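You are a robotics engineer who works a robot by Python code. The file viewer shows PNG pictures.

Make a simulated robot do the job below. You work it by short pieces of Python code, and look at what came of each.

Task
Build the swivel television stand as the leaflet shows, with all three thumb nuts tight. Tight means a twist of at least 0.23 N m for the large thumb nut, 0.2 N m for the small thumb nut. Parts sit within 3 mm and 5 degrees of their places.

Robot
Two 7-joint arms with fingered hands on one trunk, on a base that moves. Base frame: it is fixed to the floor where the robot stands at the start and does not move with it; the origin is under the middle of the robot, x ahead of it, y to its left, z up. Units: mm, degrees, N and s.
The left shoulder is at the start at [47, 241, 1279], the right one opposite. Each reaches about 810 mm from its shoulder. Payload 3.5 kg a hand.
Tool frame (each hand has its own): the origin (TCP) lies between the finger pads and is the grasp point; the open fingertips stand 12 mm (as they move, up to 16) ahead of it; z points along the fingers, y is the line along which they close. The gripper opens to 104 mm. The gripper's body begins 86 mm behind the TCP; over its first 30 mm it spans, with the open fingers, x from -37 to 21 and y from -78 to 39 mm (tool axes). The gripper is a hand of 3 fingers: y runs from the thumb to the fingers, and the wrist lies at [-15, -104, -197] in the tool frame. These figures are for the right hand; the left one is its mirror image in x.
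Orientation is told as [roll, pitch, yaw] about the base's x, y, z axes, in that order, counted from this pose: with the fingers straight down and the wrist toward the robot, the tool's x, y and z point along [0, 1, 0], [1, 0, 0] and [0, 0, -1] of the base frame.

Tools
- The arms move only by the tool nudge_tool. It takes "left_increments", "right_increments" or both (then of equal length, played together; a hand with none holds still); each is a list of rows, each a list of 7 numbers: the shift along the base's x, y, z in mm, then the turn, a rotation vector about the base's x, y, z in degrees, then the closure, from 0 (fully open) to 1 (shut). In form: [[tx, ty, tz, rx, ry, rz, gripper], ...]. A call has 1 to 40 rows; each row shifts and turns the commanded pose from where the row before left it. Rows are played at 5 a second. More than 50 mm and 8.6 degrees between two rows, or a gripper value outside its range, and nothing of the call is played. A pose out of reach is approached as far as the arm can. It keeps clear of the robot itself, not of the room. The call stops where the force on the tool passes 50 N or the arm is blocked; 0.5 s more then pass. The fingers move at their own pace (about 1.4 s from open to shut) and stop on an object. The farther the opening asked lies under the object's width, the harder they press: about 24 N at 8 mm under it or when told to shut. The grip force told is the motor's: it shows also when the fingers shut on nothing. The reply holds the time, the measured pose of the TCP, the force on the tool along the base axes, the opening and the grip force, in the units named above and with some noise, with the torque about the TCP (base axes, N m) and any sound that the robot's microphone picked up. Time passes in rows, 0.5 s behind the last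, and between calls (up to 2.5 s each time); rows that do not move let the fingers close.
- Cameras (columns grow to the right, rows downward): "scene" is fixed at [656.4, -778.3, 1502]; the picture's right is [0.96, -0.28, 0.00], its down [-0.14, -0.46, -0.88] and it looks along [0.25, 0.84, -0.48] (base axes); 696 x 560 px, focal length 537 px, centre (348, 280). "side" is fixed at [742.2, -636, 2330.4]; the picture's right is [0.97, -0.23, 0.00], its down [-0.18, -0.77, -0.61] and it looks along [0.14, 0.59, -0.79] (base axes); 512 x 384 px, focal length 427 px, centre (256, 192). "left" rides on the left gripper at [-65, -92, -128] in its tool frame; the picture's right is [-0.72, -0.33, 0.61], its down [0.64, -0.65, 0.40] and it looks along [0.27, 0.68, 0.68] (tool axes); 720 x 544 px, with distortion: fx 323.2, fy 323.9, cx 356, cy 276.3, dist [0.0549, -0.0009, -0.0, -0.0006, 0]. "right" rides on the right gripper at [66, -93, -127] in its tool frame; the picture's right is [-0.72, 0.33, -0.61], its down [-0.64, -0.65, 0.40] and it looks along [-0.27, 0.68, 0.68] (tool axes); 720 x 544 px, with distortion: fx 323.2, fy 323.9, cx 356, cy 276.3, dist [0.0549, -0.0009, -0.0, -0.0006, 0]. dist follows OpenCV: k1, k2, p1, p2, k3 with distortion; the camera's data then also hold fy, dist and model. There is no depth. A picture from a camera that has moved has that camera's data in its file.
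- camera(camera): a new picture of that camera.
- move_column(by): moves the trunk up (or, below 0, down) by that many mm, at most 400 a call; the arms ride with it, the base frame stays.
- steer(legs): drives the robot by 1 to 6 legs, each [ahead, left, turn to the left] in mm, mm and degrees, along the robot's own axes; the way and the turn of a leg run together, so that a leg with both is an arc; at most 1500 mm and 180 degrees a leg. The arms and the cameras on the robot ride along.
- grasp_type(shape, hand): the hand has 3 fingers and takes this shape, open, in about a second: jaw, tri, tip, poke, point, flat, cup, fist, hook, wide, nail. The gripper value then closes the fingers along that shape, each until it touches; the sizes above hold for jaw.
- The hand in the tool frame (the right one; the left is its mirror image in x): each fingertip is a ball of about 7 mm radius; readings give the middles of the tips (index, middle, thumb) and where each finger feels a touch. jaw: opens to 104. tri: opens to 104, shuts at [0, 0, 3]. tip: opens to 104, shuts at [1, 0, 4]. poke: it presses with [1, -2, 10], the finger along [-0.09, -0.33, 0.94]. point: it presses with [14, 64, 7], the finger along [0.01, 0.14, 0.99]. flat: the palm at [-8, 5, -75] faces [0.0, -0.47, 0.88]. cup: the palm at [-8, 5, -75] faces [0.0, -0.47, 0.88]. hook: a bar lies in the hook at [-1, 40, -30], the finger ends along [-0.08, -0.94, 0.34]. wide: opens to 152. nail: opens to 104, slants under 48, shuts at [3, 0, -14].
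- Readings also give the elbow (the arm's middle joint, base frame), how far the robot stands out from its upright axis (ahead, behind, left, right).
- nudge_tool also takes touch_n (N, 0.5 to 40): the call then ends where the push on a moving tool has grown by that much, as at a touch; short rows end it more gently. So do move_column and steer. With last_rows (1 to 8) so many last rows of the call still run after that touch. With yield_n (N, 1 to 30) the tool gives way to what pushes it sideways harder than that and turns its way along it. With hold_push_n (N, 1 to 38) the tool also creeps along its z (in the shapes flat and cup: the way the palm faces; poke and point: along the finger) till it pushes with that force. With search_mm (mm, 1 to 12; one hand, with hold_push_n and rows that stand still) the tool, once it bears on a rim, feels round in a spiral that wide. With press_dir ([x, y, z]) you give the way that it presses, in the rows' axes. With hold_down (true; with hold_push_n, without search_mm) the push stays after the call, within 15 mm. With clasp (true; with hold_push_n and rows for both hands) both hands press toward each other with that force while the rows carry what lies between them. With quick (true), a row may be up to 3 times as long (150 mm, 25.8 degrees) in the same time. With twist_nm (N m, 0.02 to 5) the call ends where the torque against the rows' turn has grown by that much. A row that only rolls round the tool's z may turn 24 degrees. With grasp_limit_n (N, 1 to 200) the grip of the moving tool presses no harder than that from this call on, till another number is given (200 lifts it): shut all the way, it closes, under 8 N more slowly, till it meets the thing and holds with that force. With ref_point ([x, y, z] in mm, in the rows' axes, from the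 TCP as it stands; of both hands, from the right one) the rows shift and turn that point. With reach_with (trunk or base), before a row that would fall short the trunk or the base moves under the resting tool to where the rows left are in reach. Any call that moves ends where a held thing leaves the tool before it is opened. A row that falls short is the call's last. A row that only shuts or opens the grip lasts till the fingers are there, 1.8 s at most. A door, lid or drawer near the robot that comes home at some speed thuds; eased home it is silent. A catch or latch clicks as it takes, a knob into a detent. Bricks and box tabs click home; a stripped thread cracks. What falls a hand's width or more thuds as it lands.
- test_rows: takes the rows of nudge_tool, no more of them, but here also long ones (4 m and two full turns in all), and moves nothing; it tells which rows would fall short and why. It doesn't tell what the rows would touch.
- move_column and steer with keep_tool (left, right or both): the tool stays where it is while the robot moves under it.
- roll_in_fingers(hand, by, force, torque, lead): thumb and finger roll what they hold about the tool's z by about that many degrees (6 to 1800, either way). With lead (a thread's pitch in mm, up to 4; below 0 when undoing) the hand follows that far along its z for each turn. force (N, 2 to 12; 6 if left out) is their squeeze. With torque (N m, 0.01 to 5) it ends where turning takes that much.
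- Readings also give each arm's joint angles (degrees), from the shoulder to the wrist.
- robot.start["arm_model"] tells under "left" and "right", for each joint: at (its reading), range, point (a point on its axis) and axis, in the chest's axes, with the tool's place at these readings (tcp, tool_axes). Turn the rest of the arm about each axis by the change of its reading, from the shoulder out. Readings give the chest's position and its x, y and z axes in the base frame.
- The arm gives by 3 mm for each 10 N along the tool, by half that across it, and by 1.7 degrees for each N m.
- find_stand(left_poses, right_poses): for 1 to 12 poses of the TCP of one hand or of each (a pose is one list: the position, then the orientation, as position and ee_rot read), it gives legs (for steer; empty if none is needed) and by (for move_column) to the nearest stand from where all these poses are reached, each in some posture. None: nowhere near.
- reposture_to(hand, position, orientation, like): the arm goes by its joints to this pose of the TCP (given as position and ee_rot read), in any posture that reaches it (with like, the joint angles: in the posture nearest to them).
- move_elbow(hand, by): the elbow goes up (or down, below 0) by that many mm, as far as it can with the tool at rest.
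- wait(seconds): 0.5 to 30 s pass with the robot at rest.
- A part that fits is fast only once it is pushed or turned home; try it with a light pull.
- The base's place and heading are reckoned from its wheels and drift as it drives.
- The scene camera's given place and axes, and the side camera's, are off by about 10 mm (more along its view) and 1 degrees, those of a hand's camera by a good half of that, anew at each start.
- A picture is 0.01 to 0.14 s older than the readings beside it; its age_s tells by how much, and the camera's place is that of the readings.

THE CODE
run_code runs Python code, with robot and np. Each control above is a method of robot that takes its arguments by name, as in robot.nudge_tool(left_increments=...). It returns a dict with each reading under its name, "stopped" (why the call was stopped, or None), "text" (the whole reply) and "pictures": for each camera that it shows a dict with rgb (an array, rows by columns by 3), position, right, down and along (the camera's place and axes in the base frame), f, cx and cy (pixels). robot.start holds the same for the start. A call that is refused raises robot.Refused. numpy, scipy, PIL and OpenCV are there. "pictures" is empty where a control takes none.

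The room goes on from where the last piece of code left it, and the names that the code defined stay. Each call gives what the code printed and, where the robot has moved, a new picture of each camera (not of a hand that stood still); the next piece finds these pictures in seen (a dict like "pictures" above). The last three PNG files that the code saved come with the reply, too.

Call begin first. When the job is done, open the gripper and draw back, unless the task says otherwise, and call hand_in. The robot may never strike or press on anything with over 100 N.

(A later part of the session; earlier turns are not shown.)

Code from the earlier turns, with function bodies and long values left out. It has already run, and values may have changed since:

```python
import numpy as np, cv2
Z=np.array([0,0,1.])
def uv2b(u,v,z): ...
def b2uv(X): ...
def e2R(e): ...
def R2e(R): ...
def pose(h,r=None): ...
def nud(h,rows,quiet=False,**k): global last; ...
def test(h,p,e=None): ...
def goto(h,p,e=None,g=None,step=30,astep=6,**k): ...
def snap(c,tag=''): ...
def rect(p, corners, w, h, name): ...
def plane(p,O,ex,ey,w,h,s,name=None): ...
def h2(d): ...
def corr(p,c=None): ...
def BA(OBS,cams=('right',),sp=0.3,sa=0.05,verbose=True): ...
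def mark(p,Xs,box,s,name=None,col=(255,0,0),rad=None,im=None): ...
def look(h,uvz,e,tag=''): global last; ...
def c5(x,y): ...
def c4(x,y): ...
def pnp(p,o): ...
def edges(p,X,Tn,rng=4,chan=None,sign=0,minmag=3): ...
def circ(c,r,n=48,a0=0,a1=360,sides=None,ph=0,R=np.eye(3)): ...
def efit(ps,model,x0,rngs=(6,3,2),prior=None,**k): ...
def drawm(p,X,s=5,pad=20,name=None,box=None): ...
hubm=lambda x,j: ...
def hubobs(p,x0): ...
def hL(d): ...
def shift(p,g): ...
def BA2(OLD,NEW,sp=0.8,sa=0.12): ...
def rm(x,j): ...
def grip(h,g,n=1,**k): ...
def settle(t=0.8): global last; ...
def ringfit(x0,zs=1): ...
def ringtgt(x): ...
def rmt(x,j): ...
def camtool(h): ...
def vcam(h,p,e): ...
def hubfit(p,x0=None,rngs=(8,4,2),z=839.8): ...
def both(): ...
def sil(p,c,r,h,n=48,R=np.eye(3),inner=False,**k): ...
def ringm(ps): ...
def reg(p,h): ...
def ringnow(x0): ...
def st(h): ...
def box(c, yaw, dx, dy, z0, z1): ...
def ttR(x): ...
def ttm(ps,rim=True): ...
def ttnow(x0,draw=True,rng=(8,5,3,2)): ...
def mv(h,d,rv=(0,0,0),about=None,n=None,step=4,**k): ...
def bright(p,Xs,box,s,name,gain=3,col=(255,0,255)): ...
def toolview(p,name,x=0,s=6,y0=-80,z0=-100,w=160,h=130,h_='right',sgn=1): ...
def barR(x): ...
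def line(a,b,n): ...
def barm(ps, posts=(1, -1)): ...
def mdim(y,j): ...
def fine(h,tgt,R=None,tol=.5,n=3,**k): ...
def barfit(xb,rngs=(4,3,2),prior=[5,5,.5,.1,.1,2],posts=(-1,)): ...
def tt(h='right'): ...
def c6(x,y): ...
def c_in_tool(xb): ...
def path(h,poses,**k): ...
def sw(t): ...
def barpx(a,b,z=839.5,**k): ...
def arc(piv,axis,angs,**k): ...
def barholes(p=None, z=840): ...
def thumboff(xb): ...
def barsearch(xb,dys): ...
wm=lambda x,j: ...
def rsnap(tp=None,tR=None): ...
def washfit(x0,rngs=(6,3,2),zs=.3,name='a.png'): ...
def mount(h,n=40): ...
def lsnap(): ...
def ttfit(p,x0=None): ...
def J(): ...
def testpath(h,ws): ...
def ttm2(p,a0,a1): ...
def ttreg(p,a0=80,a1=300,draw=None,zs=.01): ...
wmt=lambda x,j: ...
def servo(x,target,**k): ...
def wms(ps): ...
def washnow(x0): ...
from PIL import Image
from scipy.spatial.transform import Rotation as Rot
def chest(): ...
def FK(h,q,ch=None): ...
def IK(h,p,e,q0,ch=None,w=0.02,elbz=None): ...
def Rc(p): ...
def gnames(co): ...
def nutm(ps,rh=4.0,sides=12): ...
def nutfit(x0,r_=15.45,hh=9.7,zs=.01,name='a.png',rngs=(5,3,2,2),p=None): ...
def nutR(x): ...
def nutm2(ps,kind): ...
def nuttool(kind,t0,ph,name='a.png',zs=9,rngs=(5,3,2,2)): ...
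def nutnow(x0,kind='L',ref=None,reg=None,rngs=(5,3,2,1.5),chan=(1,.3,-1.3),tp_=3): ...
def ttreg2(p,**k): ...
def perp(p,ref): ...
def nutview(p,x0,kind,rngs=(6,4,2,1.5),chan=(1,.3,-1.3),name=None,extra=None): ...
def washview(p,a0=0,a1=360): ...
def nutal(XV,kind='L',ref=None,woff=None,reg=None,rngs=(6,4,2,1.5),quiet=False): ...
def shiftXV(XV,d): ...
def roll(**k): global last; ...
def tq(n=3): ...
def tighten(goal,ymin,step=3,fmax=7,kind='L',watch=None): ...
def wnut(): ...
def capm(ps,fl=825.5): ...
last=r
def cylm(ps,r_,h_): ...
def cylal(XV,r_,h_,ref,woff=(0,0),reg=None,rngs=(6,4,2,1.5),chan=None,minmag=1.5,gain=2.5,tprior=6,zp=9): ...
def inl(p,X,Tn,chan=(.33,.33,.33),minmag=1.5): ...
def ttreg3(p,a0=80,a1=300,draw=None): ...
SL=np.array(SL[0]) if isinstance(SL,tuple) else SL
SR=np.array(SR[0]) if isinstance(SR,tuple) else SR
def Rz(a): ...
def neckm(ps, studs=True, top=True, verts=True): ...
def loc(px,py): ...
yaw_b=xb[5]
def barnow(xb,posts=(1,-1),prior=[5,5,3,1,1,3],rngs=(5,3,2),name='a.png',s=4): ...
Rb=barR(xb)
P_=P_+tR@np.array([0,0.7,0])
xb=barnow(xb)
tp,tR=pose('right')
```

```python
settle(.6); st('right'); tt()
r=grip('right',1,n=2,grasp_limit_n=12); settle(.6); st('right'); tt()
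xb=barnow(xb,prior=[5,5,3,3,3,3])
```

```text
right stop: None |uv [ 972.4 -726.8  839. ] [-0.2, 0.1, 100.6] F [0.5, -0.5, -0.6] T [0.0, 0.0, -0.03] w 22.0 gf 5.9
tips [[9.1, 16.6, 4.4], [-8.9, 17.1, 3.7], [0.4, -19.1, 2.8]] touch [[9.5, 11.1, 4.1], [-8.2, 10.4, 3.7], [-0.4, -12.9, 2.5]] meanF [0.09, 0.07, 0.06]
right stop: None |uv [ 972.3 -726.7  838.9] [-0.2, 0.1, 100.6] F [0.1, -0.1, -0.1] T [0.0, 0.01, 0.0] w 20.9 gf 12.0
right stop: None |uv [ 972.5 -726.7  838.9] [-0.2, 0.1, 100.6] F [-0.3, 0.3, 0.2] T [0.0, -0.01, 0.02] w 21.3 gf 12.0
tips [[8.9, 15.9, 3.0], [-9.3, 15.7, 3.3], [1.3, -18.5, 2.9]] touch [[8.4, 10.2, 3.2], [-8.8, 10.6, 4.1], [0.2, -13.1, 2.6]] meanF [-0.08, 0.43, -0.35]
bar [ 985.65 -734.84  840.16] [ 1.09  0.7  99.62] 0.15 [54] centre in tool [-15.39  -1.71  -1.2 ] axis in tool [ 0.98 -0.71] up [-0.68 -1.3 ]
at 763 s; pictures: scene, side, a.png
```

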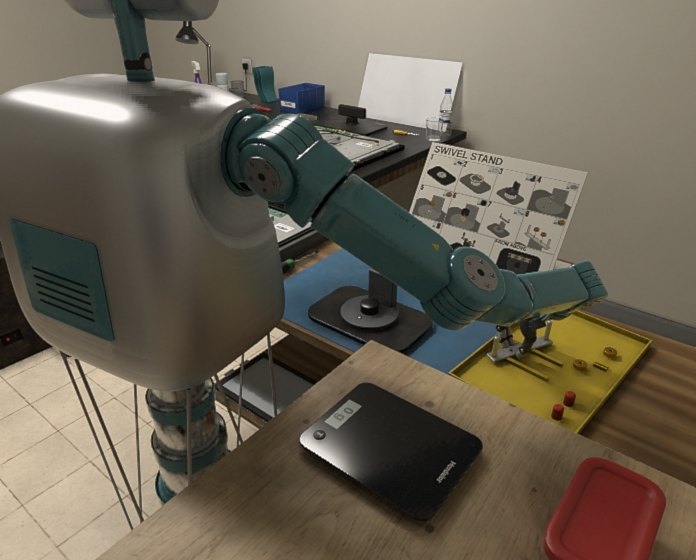

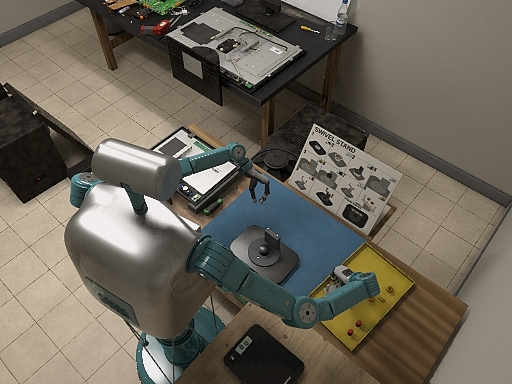

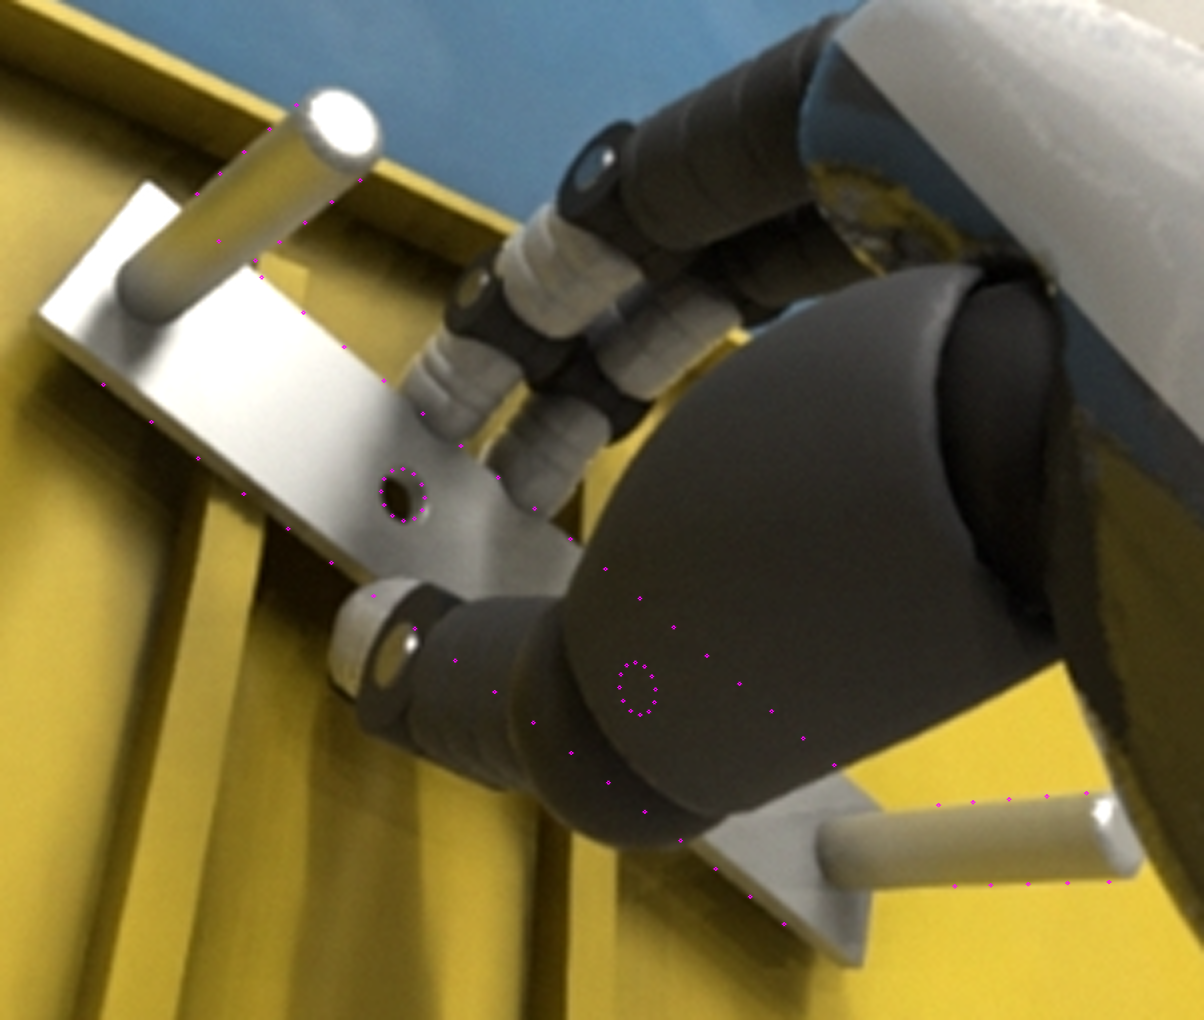

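```python
tp,tR=pose('right'); BT=(tR.T@(xb[:3]-tp),xb[5]-last['right_ee_rot'][2])
def barguess():
    tp,tR=pose('right'); return np.r_[tp+tR@BT[0],0,0,last['right_ee_rot'][2]+BT[1]]
r=mv('right',[0,0,8],n=4); settle(.5); tt(); xb=barnow(barguess(),prior=[5,5,3,3,3,3],name='b.png')
r=mv('right',[0,0,30],n=5); settle(1.5); tt(); xb=barnow(barguess(),prior=[5,5,3,3,3,3])
```

```text
right stop: None |uv [ 972.  -725.7  847.5] [-0.2, 0.1, 100.6] F [0.8, -0.2, -0.9] T [-0.05, 0.0, 0.01] w 21.1 gf 12.1
tips [[8.9, 15.9, 3.0], [-9.3, 15.7, 3.3], [1.3, -18.5, 2.9]] touch [[8.7, 11.6, 2.9], [-9.0, 11.3, 4.2], [0.2, -12.9, 2.5]] meanF [0.05, -0.09, -1.46]
bar [ 984.83 -734.12  847.08] [-1.69  6.18 98.74] 0.26 [51] centre in tool [-15.26  -1.88   0.37] axis in tool [ 1.87 -6.56] up [-6.57  0.42]
right stop: None |uv [ 972.1 -725.4  876.5] [-0.2, 0.1, 100.6] F [0.7, -0.2, -1.6] T [0.02, 0.05, -0.02] w 21.0 gf 12.1
tips [[8.9, 15.9, 3.0], [-9.3, 15.7, 3.3], [1.3, -18.5, 2.9]] touch [[9.0, 11.2, 3.8], [-9.2, 11.8, 4.7], [0.2, -13.5, 2.8]] meanF [0.19, -0.02, -1.29]
bar [ 989.75 -731.93  870.94] [ 2.83  1.93 96.71] 0.34 [50] centre in tool [-18.66   1.72   5.52] axis in tool [ 3.84 -1.79] up [-1.58 -3.24]
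at 767 s; pictures: scene, right, side, b.png, a.png
```

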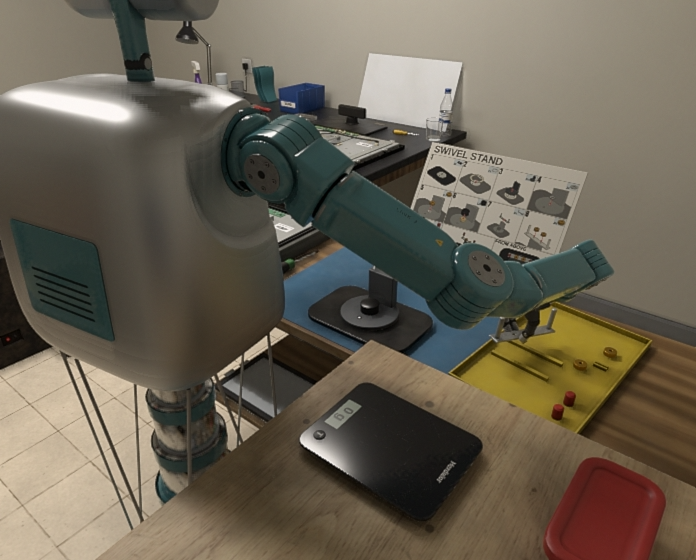

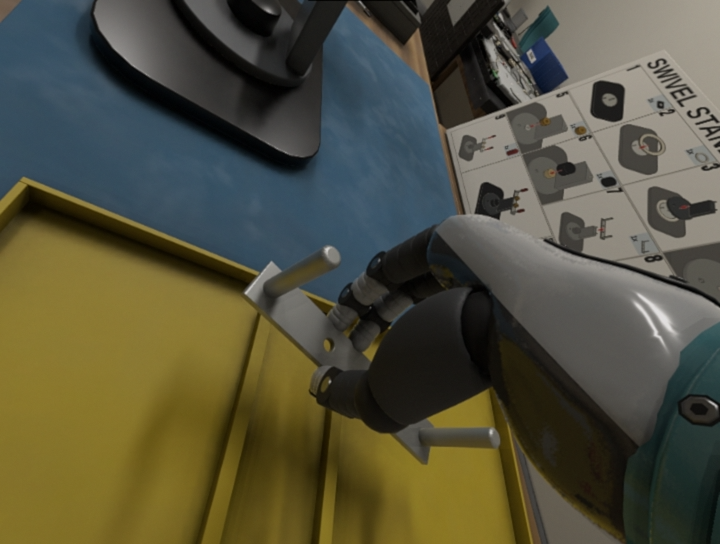

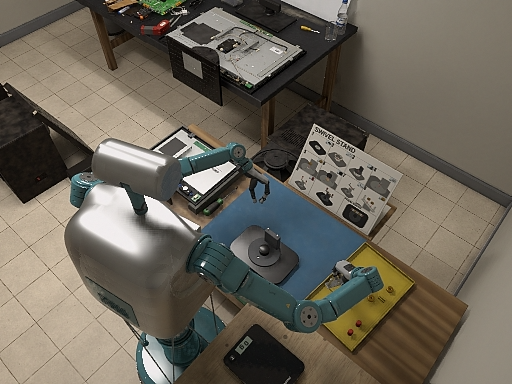

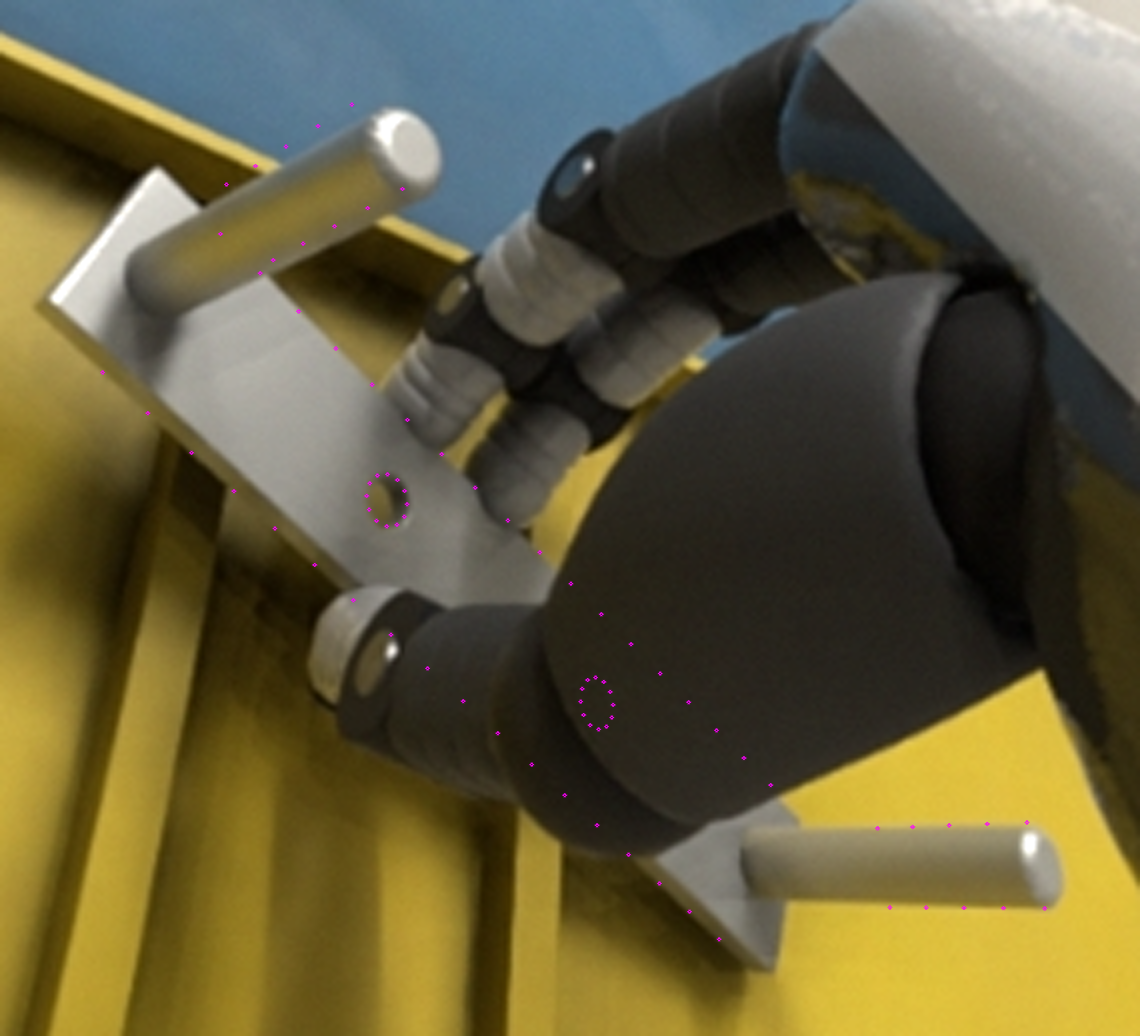

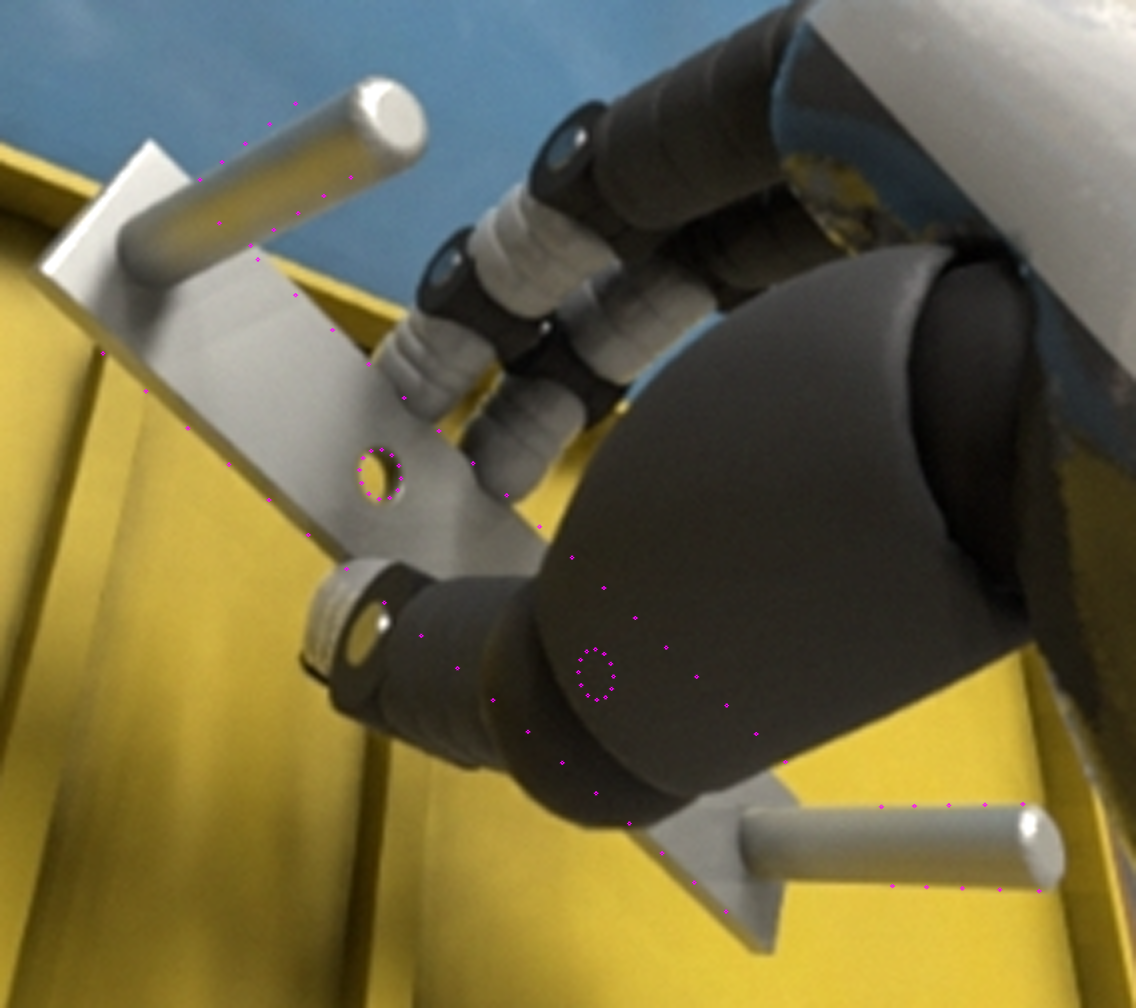

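```python
def bar_from_tool(BT):
    tp,tR=pose('right'); Rw=tR@BT[1]; c=tp+tR@BT[0]
    ez=Rw[:,2]; ax=np.cross(Z,ez); rv=ax/(np.linalg.norm(ax)+1e-12)*np.arcsin(np.linalg.norm(ax)); R0_=Rot.from_rotvec(-rv).as_matrix()@Rw
    return np.r_[c,np.degrees(rv[:2]),np.degrees(np.arctan2(R0_[1,0],R0_[0,0]))]
def bar_to_tool(x):
    tp,tR=pose('right'); return (tR.T@(x[:3]-tp),tR.T@barR(x))
tp,tR=pose('right')
x=np.r_[tp+tR@np.array([-15.3,-1.7,0.8]),-1.5,8.5,99.6]
xb=barnow(x,prior=[5,5,3,5,5,3],rngs=(6,4,3,2)); BT=bar_to_tool(xb)
settle(3); xb=barnow(bar_from_tool(BT),prior=[5,5,3,5,5,3]); tt()
```

```text
bar [ 986.69 -733.2   873.87] [ 0.24  6.59 98.34] 0.23 [55] centre in tool [-16.45  -0.74   2.59] axis in tool [ 2.17 -6.67] up [-6.62 -1.54]
bar [ 987.05 -733.11  873.67] [ 0.29  6.1  98.52] 0.17 [54] centre in tool [-16.63  -0.49   2.79] axis in tool [ 1.99 -6.18] up [-6.13 -1.5 ]
tips [[8.1, 17.0, 4.3], [-9.3, 15.7, 3.3], [1.3, -18.5, 2.9]] touch [[8.0, 11.9, 3.9], [-9.6, 11.3, 3.6], [0.7, -12.3, 2.7]] meanF [-0.01, -0.12, -1.67]
at 770 s; pictures: scene, side, a.png
```

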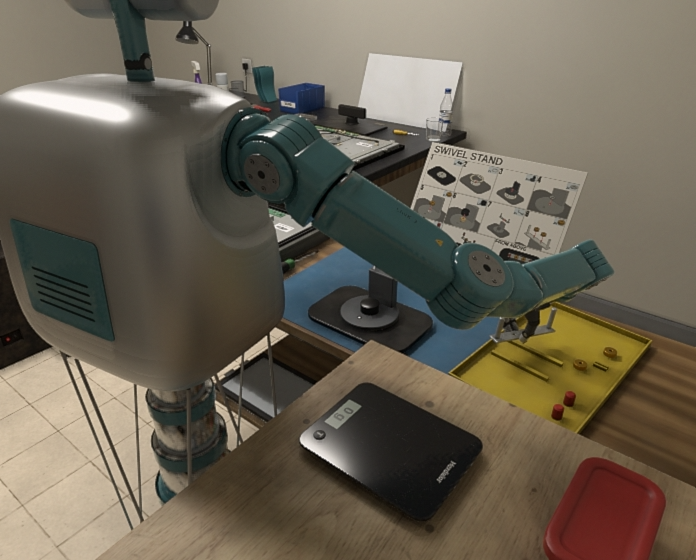

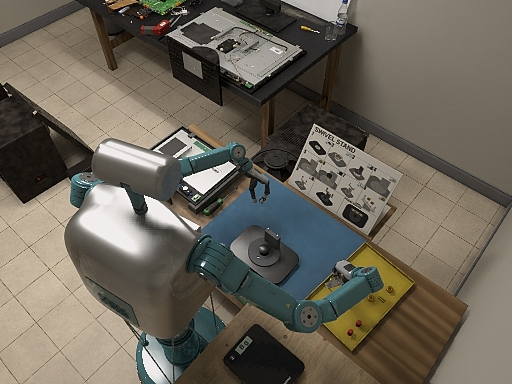

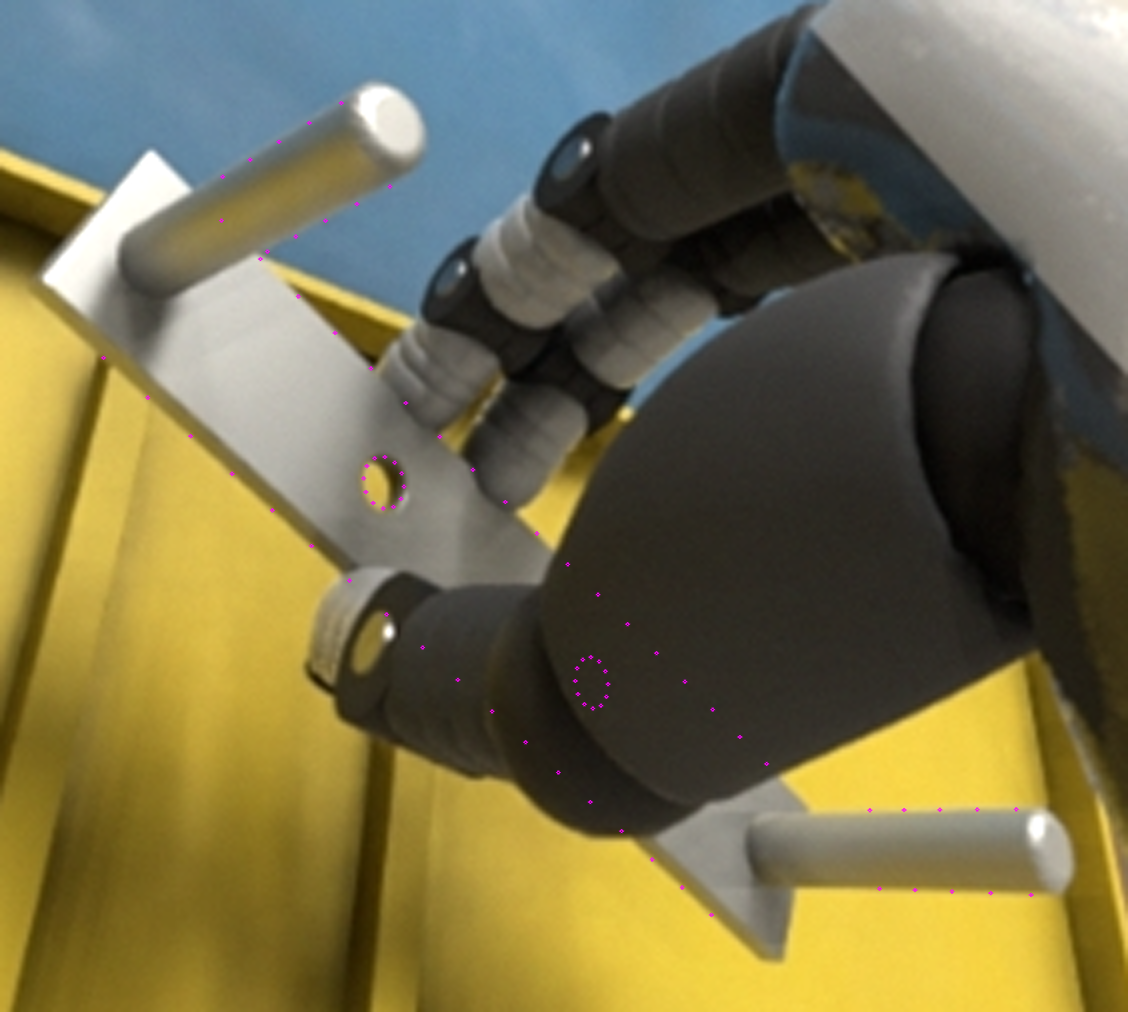

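```python
def Rlev(yaw,roll=-6.5):
    R_=e2R([0,0,yaw]); return Rot.from_rotvec(R_[:,1]*roll,degrees=True).as_matrix()@R_
r=goto('right',pose('right')[0]+Z*25,Rlev(100.6),step=7,astep=2)
xb=barnow(bar_from_tool(BT),prior=[5,5,3,5,5,3]); BT=bar_to_tool(xb)
ws=[(uv2b(975,-680,960),Rlev(80)),(uv2b(965,-560,985),Rlev(50)),(uv2b(937,-409,980),Rlev(36)),(uv2b(937,-409,935),Rlev(36))]
testpath('right',[(p_,R2e(R_)) for p_,R_ in ws])
r=goto('right',*ws[0],step=14,astep=3); J()
r=goto('right',*ws[1],step=14,astep=3); J(); tt()
```

```text
right stop: None |uv [ 973.1 -725.2  901.5] [-6.2, -0.1, 100.5] F [-0.8, -0.7, -1.9] T [0.01, 0.05, 0.01] w 20.5 gf 11.8
bar [ 988.11 -732.85  900.46] [ 1.62  0.31 98.36] 0.23 [54] centre in tool [-16.64  -0.47   2.86] axis in tool [ 2.14 -6.25] up [-6.19 -1.55]
every row is in reach
right stop: None |uv [ 974.3 -679.6  961.2] [-6.3, 0.0, 80.0] F [-0.3, -0.7, -2.2] T [0.07, 0.04, -0.03] w 20.4 gf 11.6
elbow [ 619. -779. 1166.] [-17.4, 65.8, 20.4, 100.3, 84.5, -57.1, -39.4]
right stop: None |uv [ 966.3 -560.4  983.7] [-6.7, 0.2, 50.1] F [0.1, -0.4, -1.0] T [-0.01, 0.04, 0.01] w 20.1 gf 11.6
elbow [ 652. -753. 1128.] [1.5, 60.0, -2.2, 128.1, 39.1, -74.9, 28.9]
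tips [[8.5, 16.2, 4.6], [-7.7, 13.8, 3.1], [1.4, -17.8, 2.9]] touch [[8.4, 10.9, 4.0], [-7.4, 10.9, 2.6], [1.1, -13.3, 2.7]] meanF None
at 776 s; pictures: scene, right, side, a.png
```

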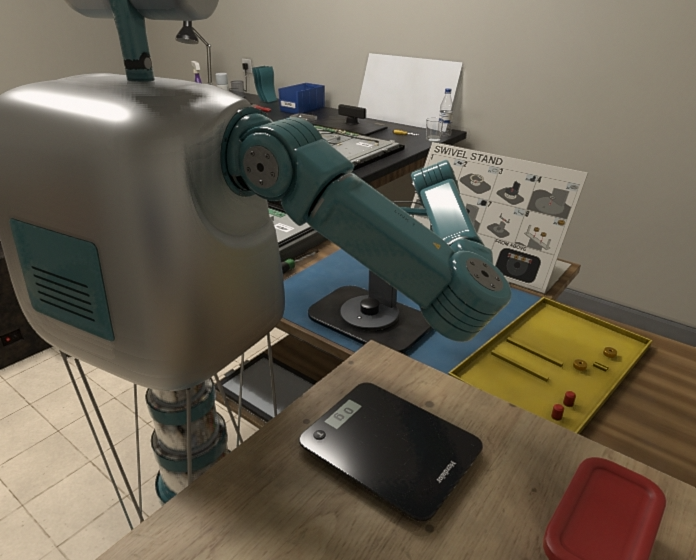

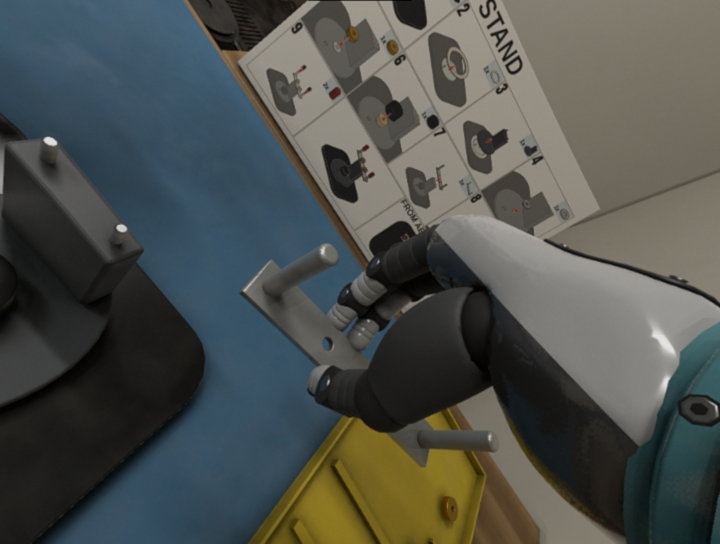

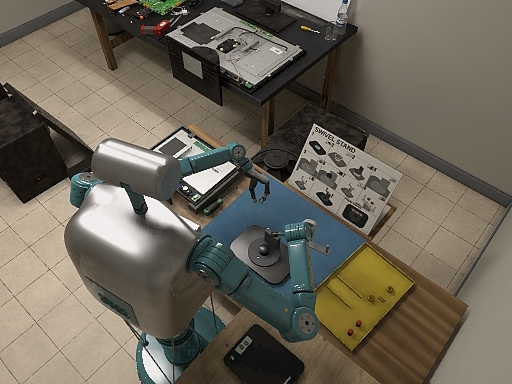

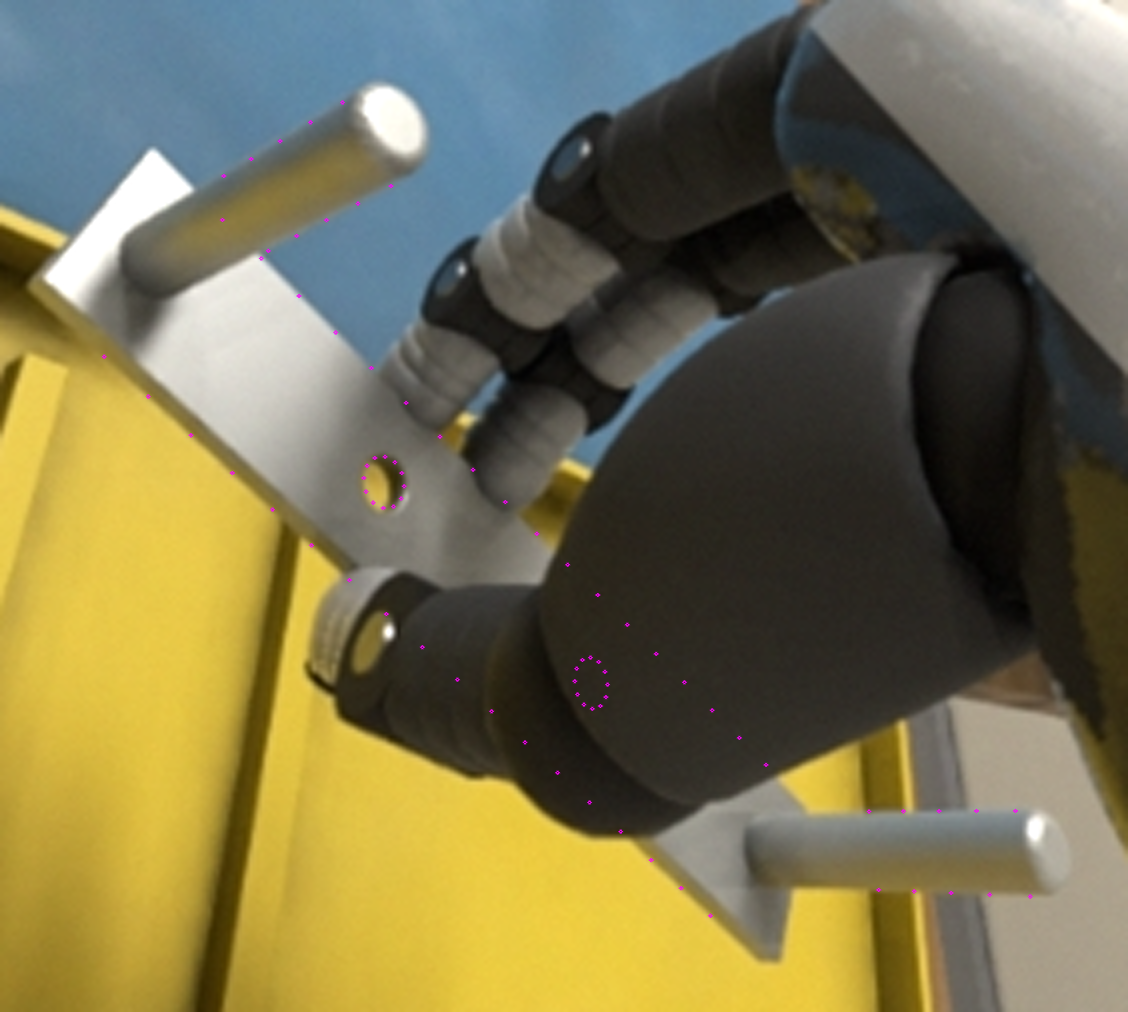

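```python
r=goto('right',uv2b(945,-450,982),Rlev(40),step=12,astep=3,touch_n=5)
r=goto('right',uv2b(938,-409,975),Rlev(37),step=8,astep=2,touch_n=4); settle(.8); J(); tt()
pr=rsnap(); pl=lsnap()
xb=bar_from_tool(BT)
for p_,n_ in ((pr,'a.png'),(pl,'b.png')):
    q2=dict(p_); q2['rgb']=np.clip(p_['rgb']*1.6,0,255).astype(np.uint8); drawm(q2,np.r_[barm([p_],(1,-1))(xb,0)[0],[SL,SR]],s=4,pad=40,name=n_)
```

```text
right stop: None |uv [ 945.  -450.8  980.9] [-6.5, 0.1, 40.3] F [0.2, -0.8, -2.1] T [0.01, 0.02, 0.0] w 20.1 gf 11.9
right stop: None |uv [ 936.5 -408.9  977.4] [-6.5, -0.2, 36.9] F [-0.5, 0.0, 0.4] T [0.05, 0.02, 0.0] w 18.5 gf 11.8
elbow [ 724. -626. 1037.] [24.9, 32.2, -34.8, 132.4, 7.7, -107.5, 48.5]
tips [[8.5, 3.5, 3.8], [-9.2, 4.0, 4.0], [-0.2, -6.0, 3.6]] touch None meanF [0.02, -0.13, 0.14]
at 784 s; pictures: scene, right, side, a.png, b.png
```

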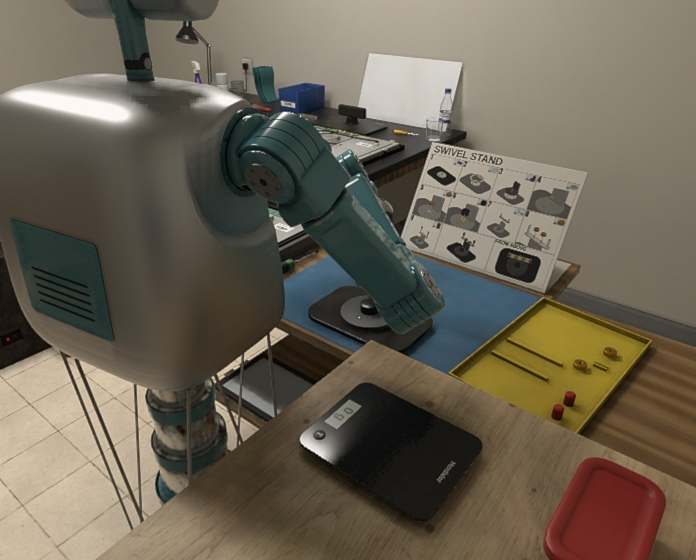

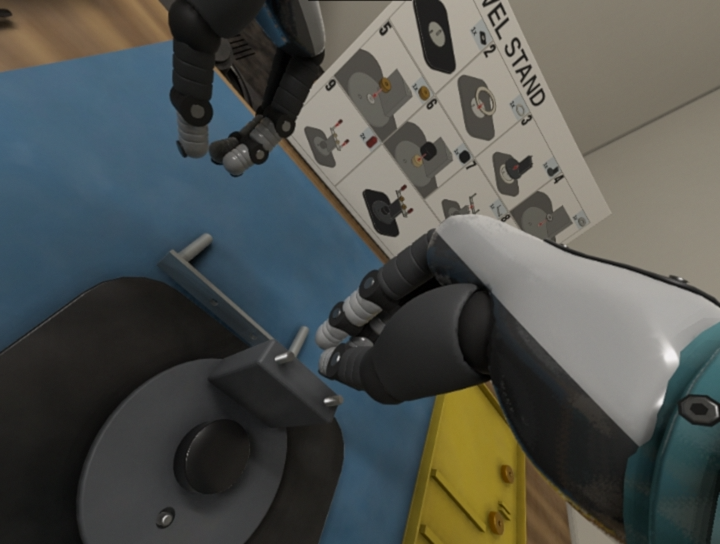

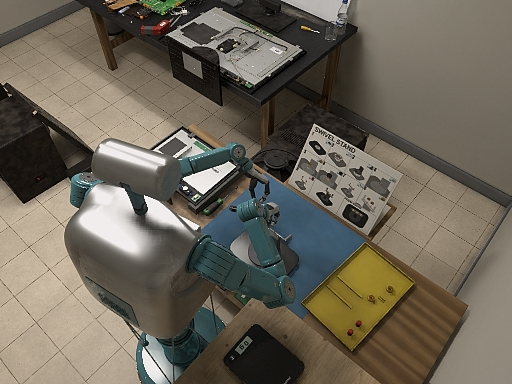

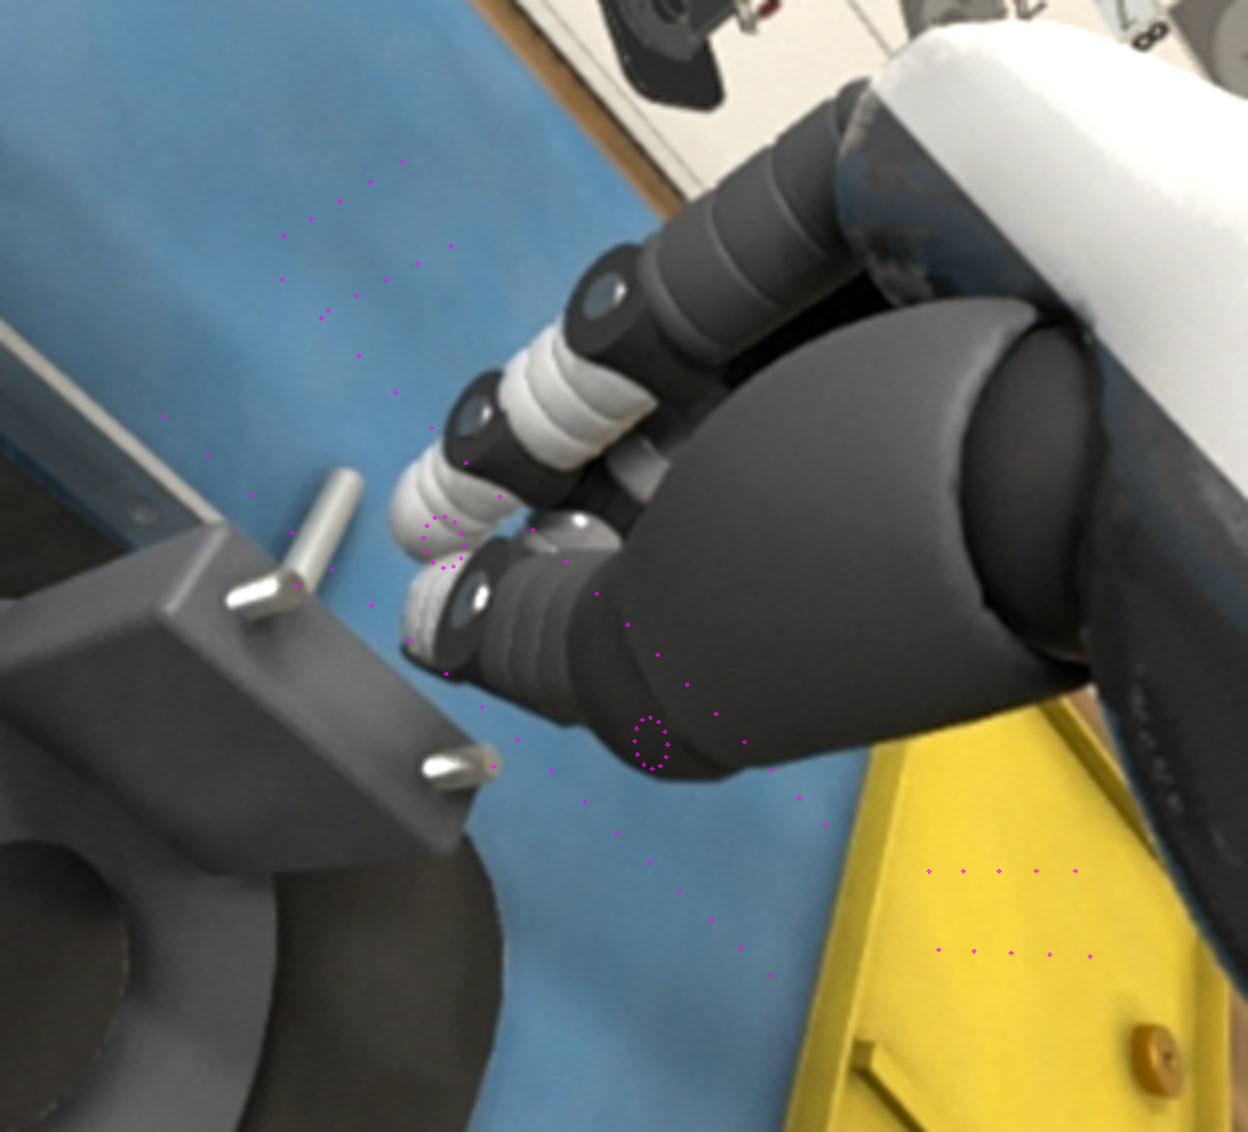

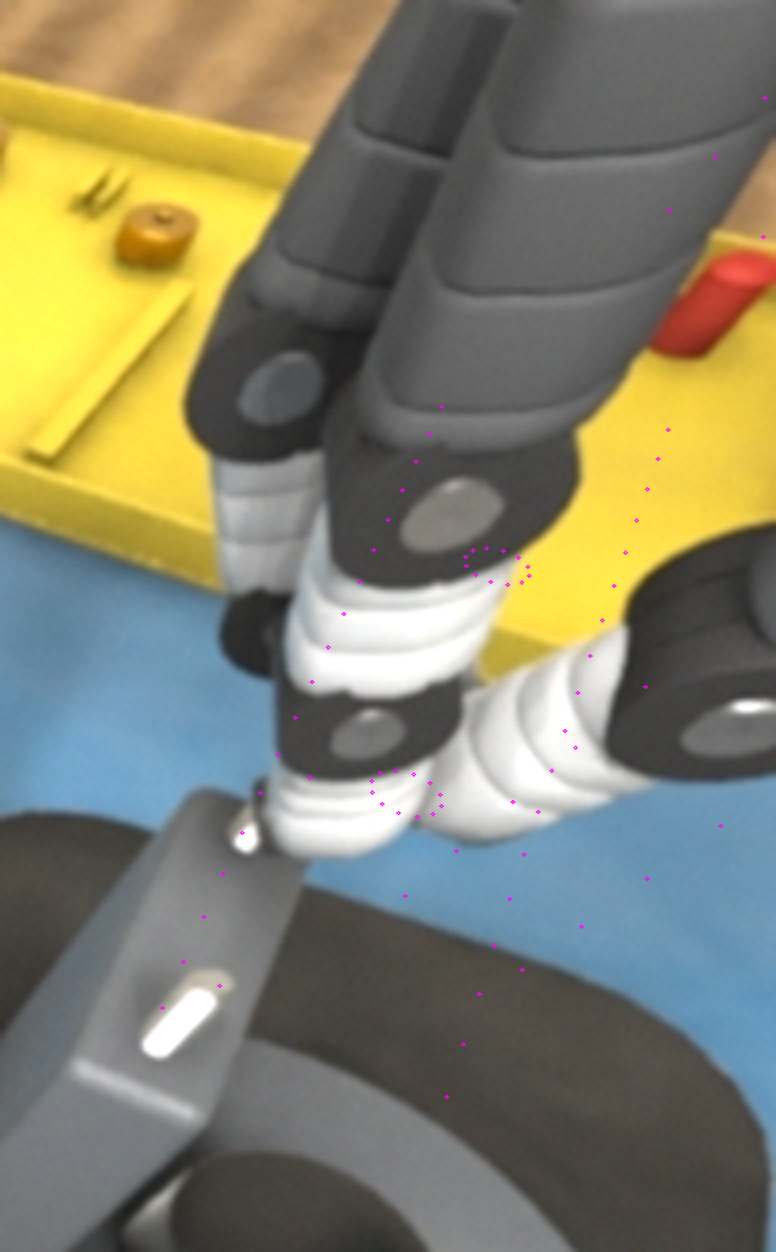

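```python
print(last['text'][-400:])
Image.fromarray(pl['rgb']).save('b.png')
r=goto('right',uv2b(1010,-450,1000),[0,0,50],g=0.4,step=20,astep=4); settle(.6); J()
pr=rsnap(); pl=lsnap(); Image.fromarray(pl['rgb']).resize((1440,1088),Image.BICUBIC).save('b.png'); Image.fromarray(pr['rgb']).resize((1440,1088),Image.BICUBIC).save('a.png')
```

```text
3.8], [-9.2, 4.0, 4.0], [-0.2, -6.0, 3.6]]
right_joint angles: [24.9, 32.2, -34.8, 132.4, 7.7, -107.5, 48.5]
right_elbow: [953.7, -81.1, 1037.0]
trunk travel left (down, up): [-376.0, 378.0]
robot x, y, heading: [560.2, 71.0, 46.4]
stands out: [601.0, 240.0, 303.0, 461.0]
chest position: [577.3, 88.8, 1282.0]
chest axes: [[0.6862, 0.7235, -0.0749], [-0.7256, 0.6881, 0.0], [0.0515, 0.0544, 0.9972]]
right stop: None |uv [1008.7 -451.6 1000.3] [-0.1, 0.1, 49.7] F [-0.8, 0.3, 0.0] T [-0.02, -0.03, 0.0] w 61.8 gf 0.0
elbow [ 731. -667. 1077.] [27.4, 41.2, -19.8, 120.2, 32.9, -88.2, 30.9]
at 786 s; pictures: scene, right, side, b.png, a.png
```

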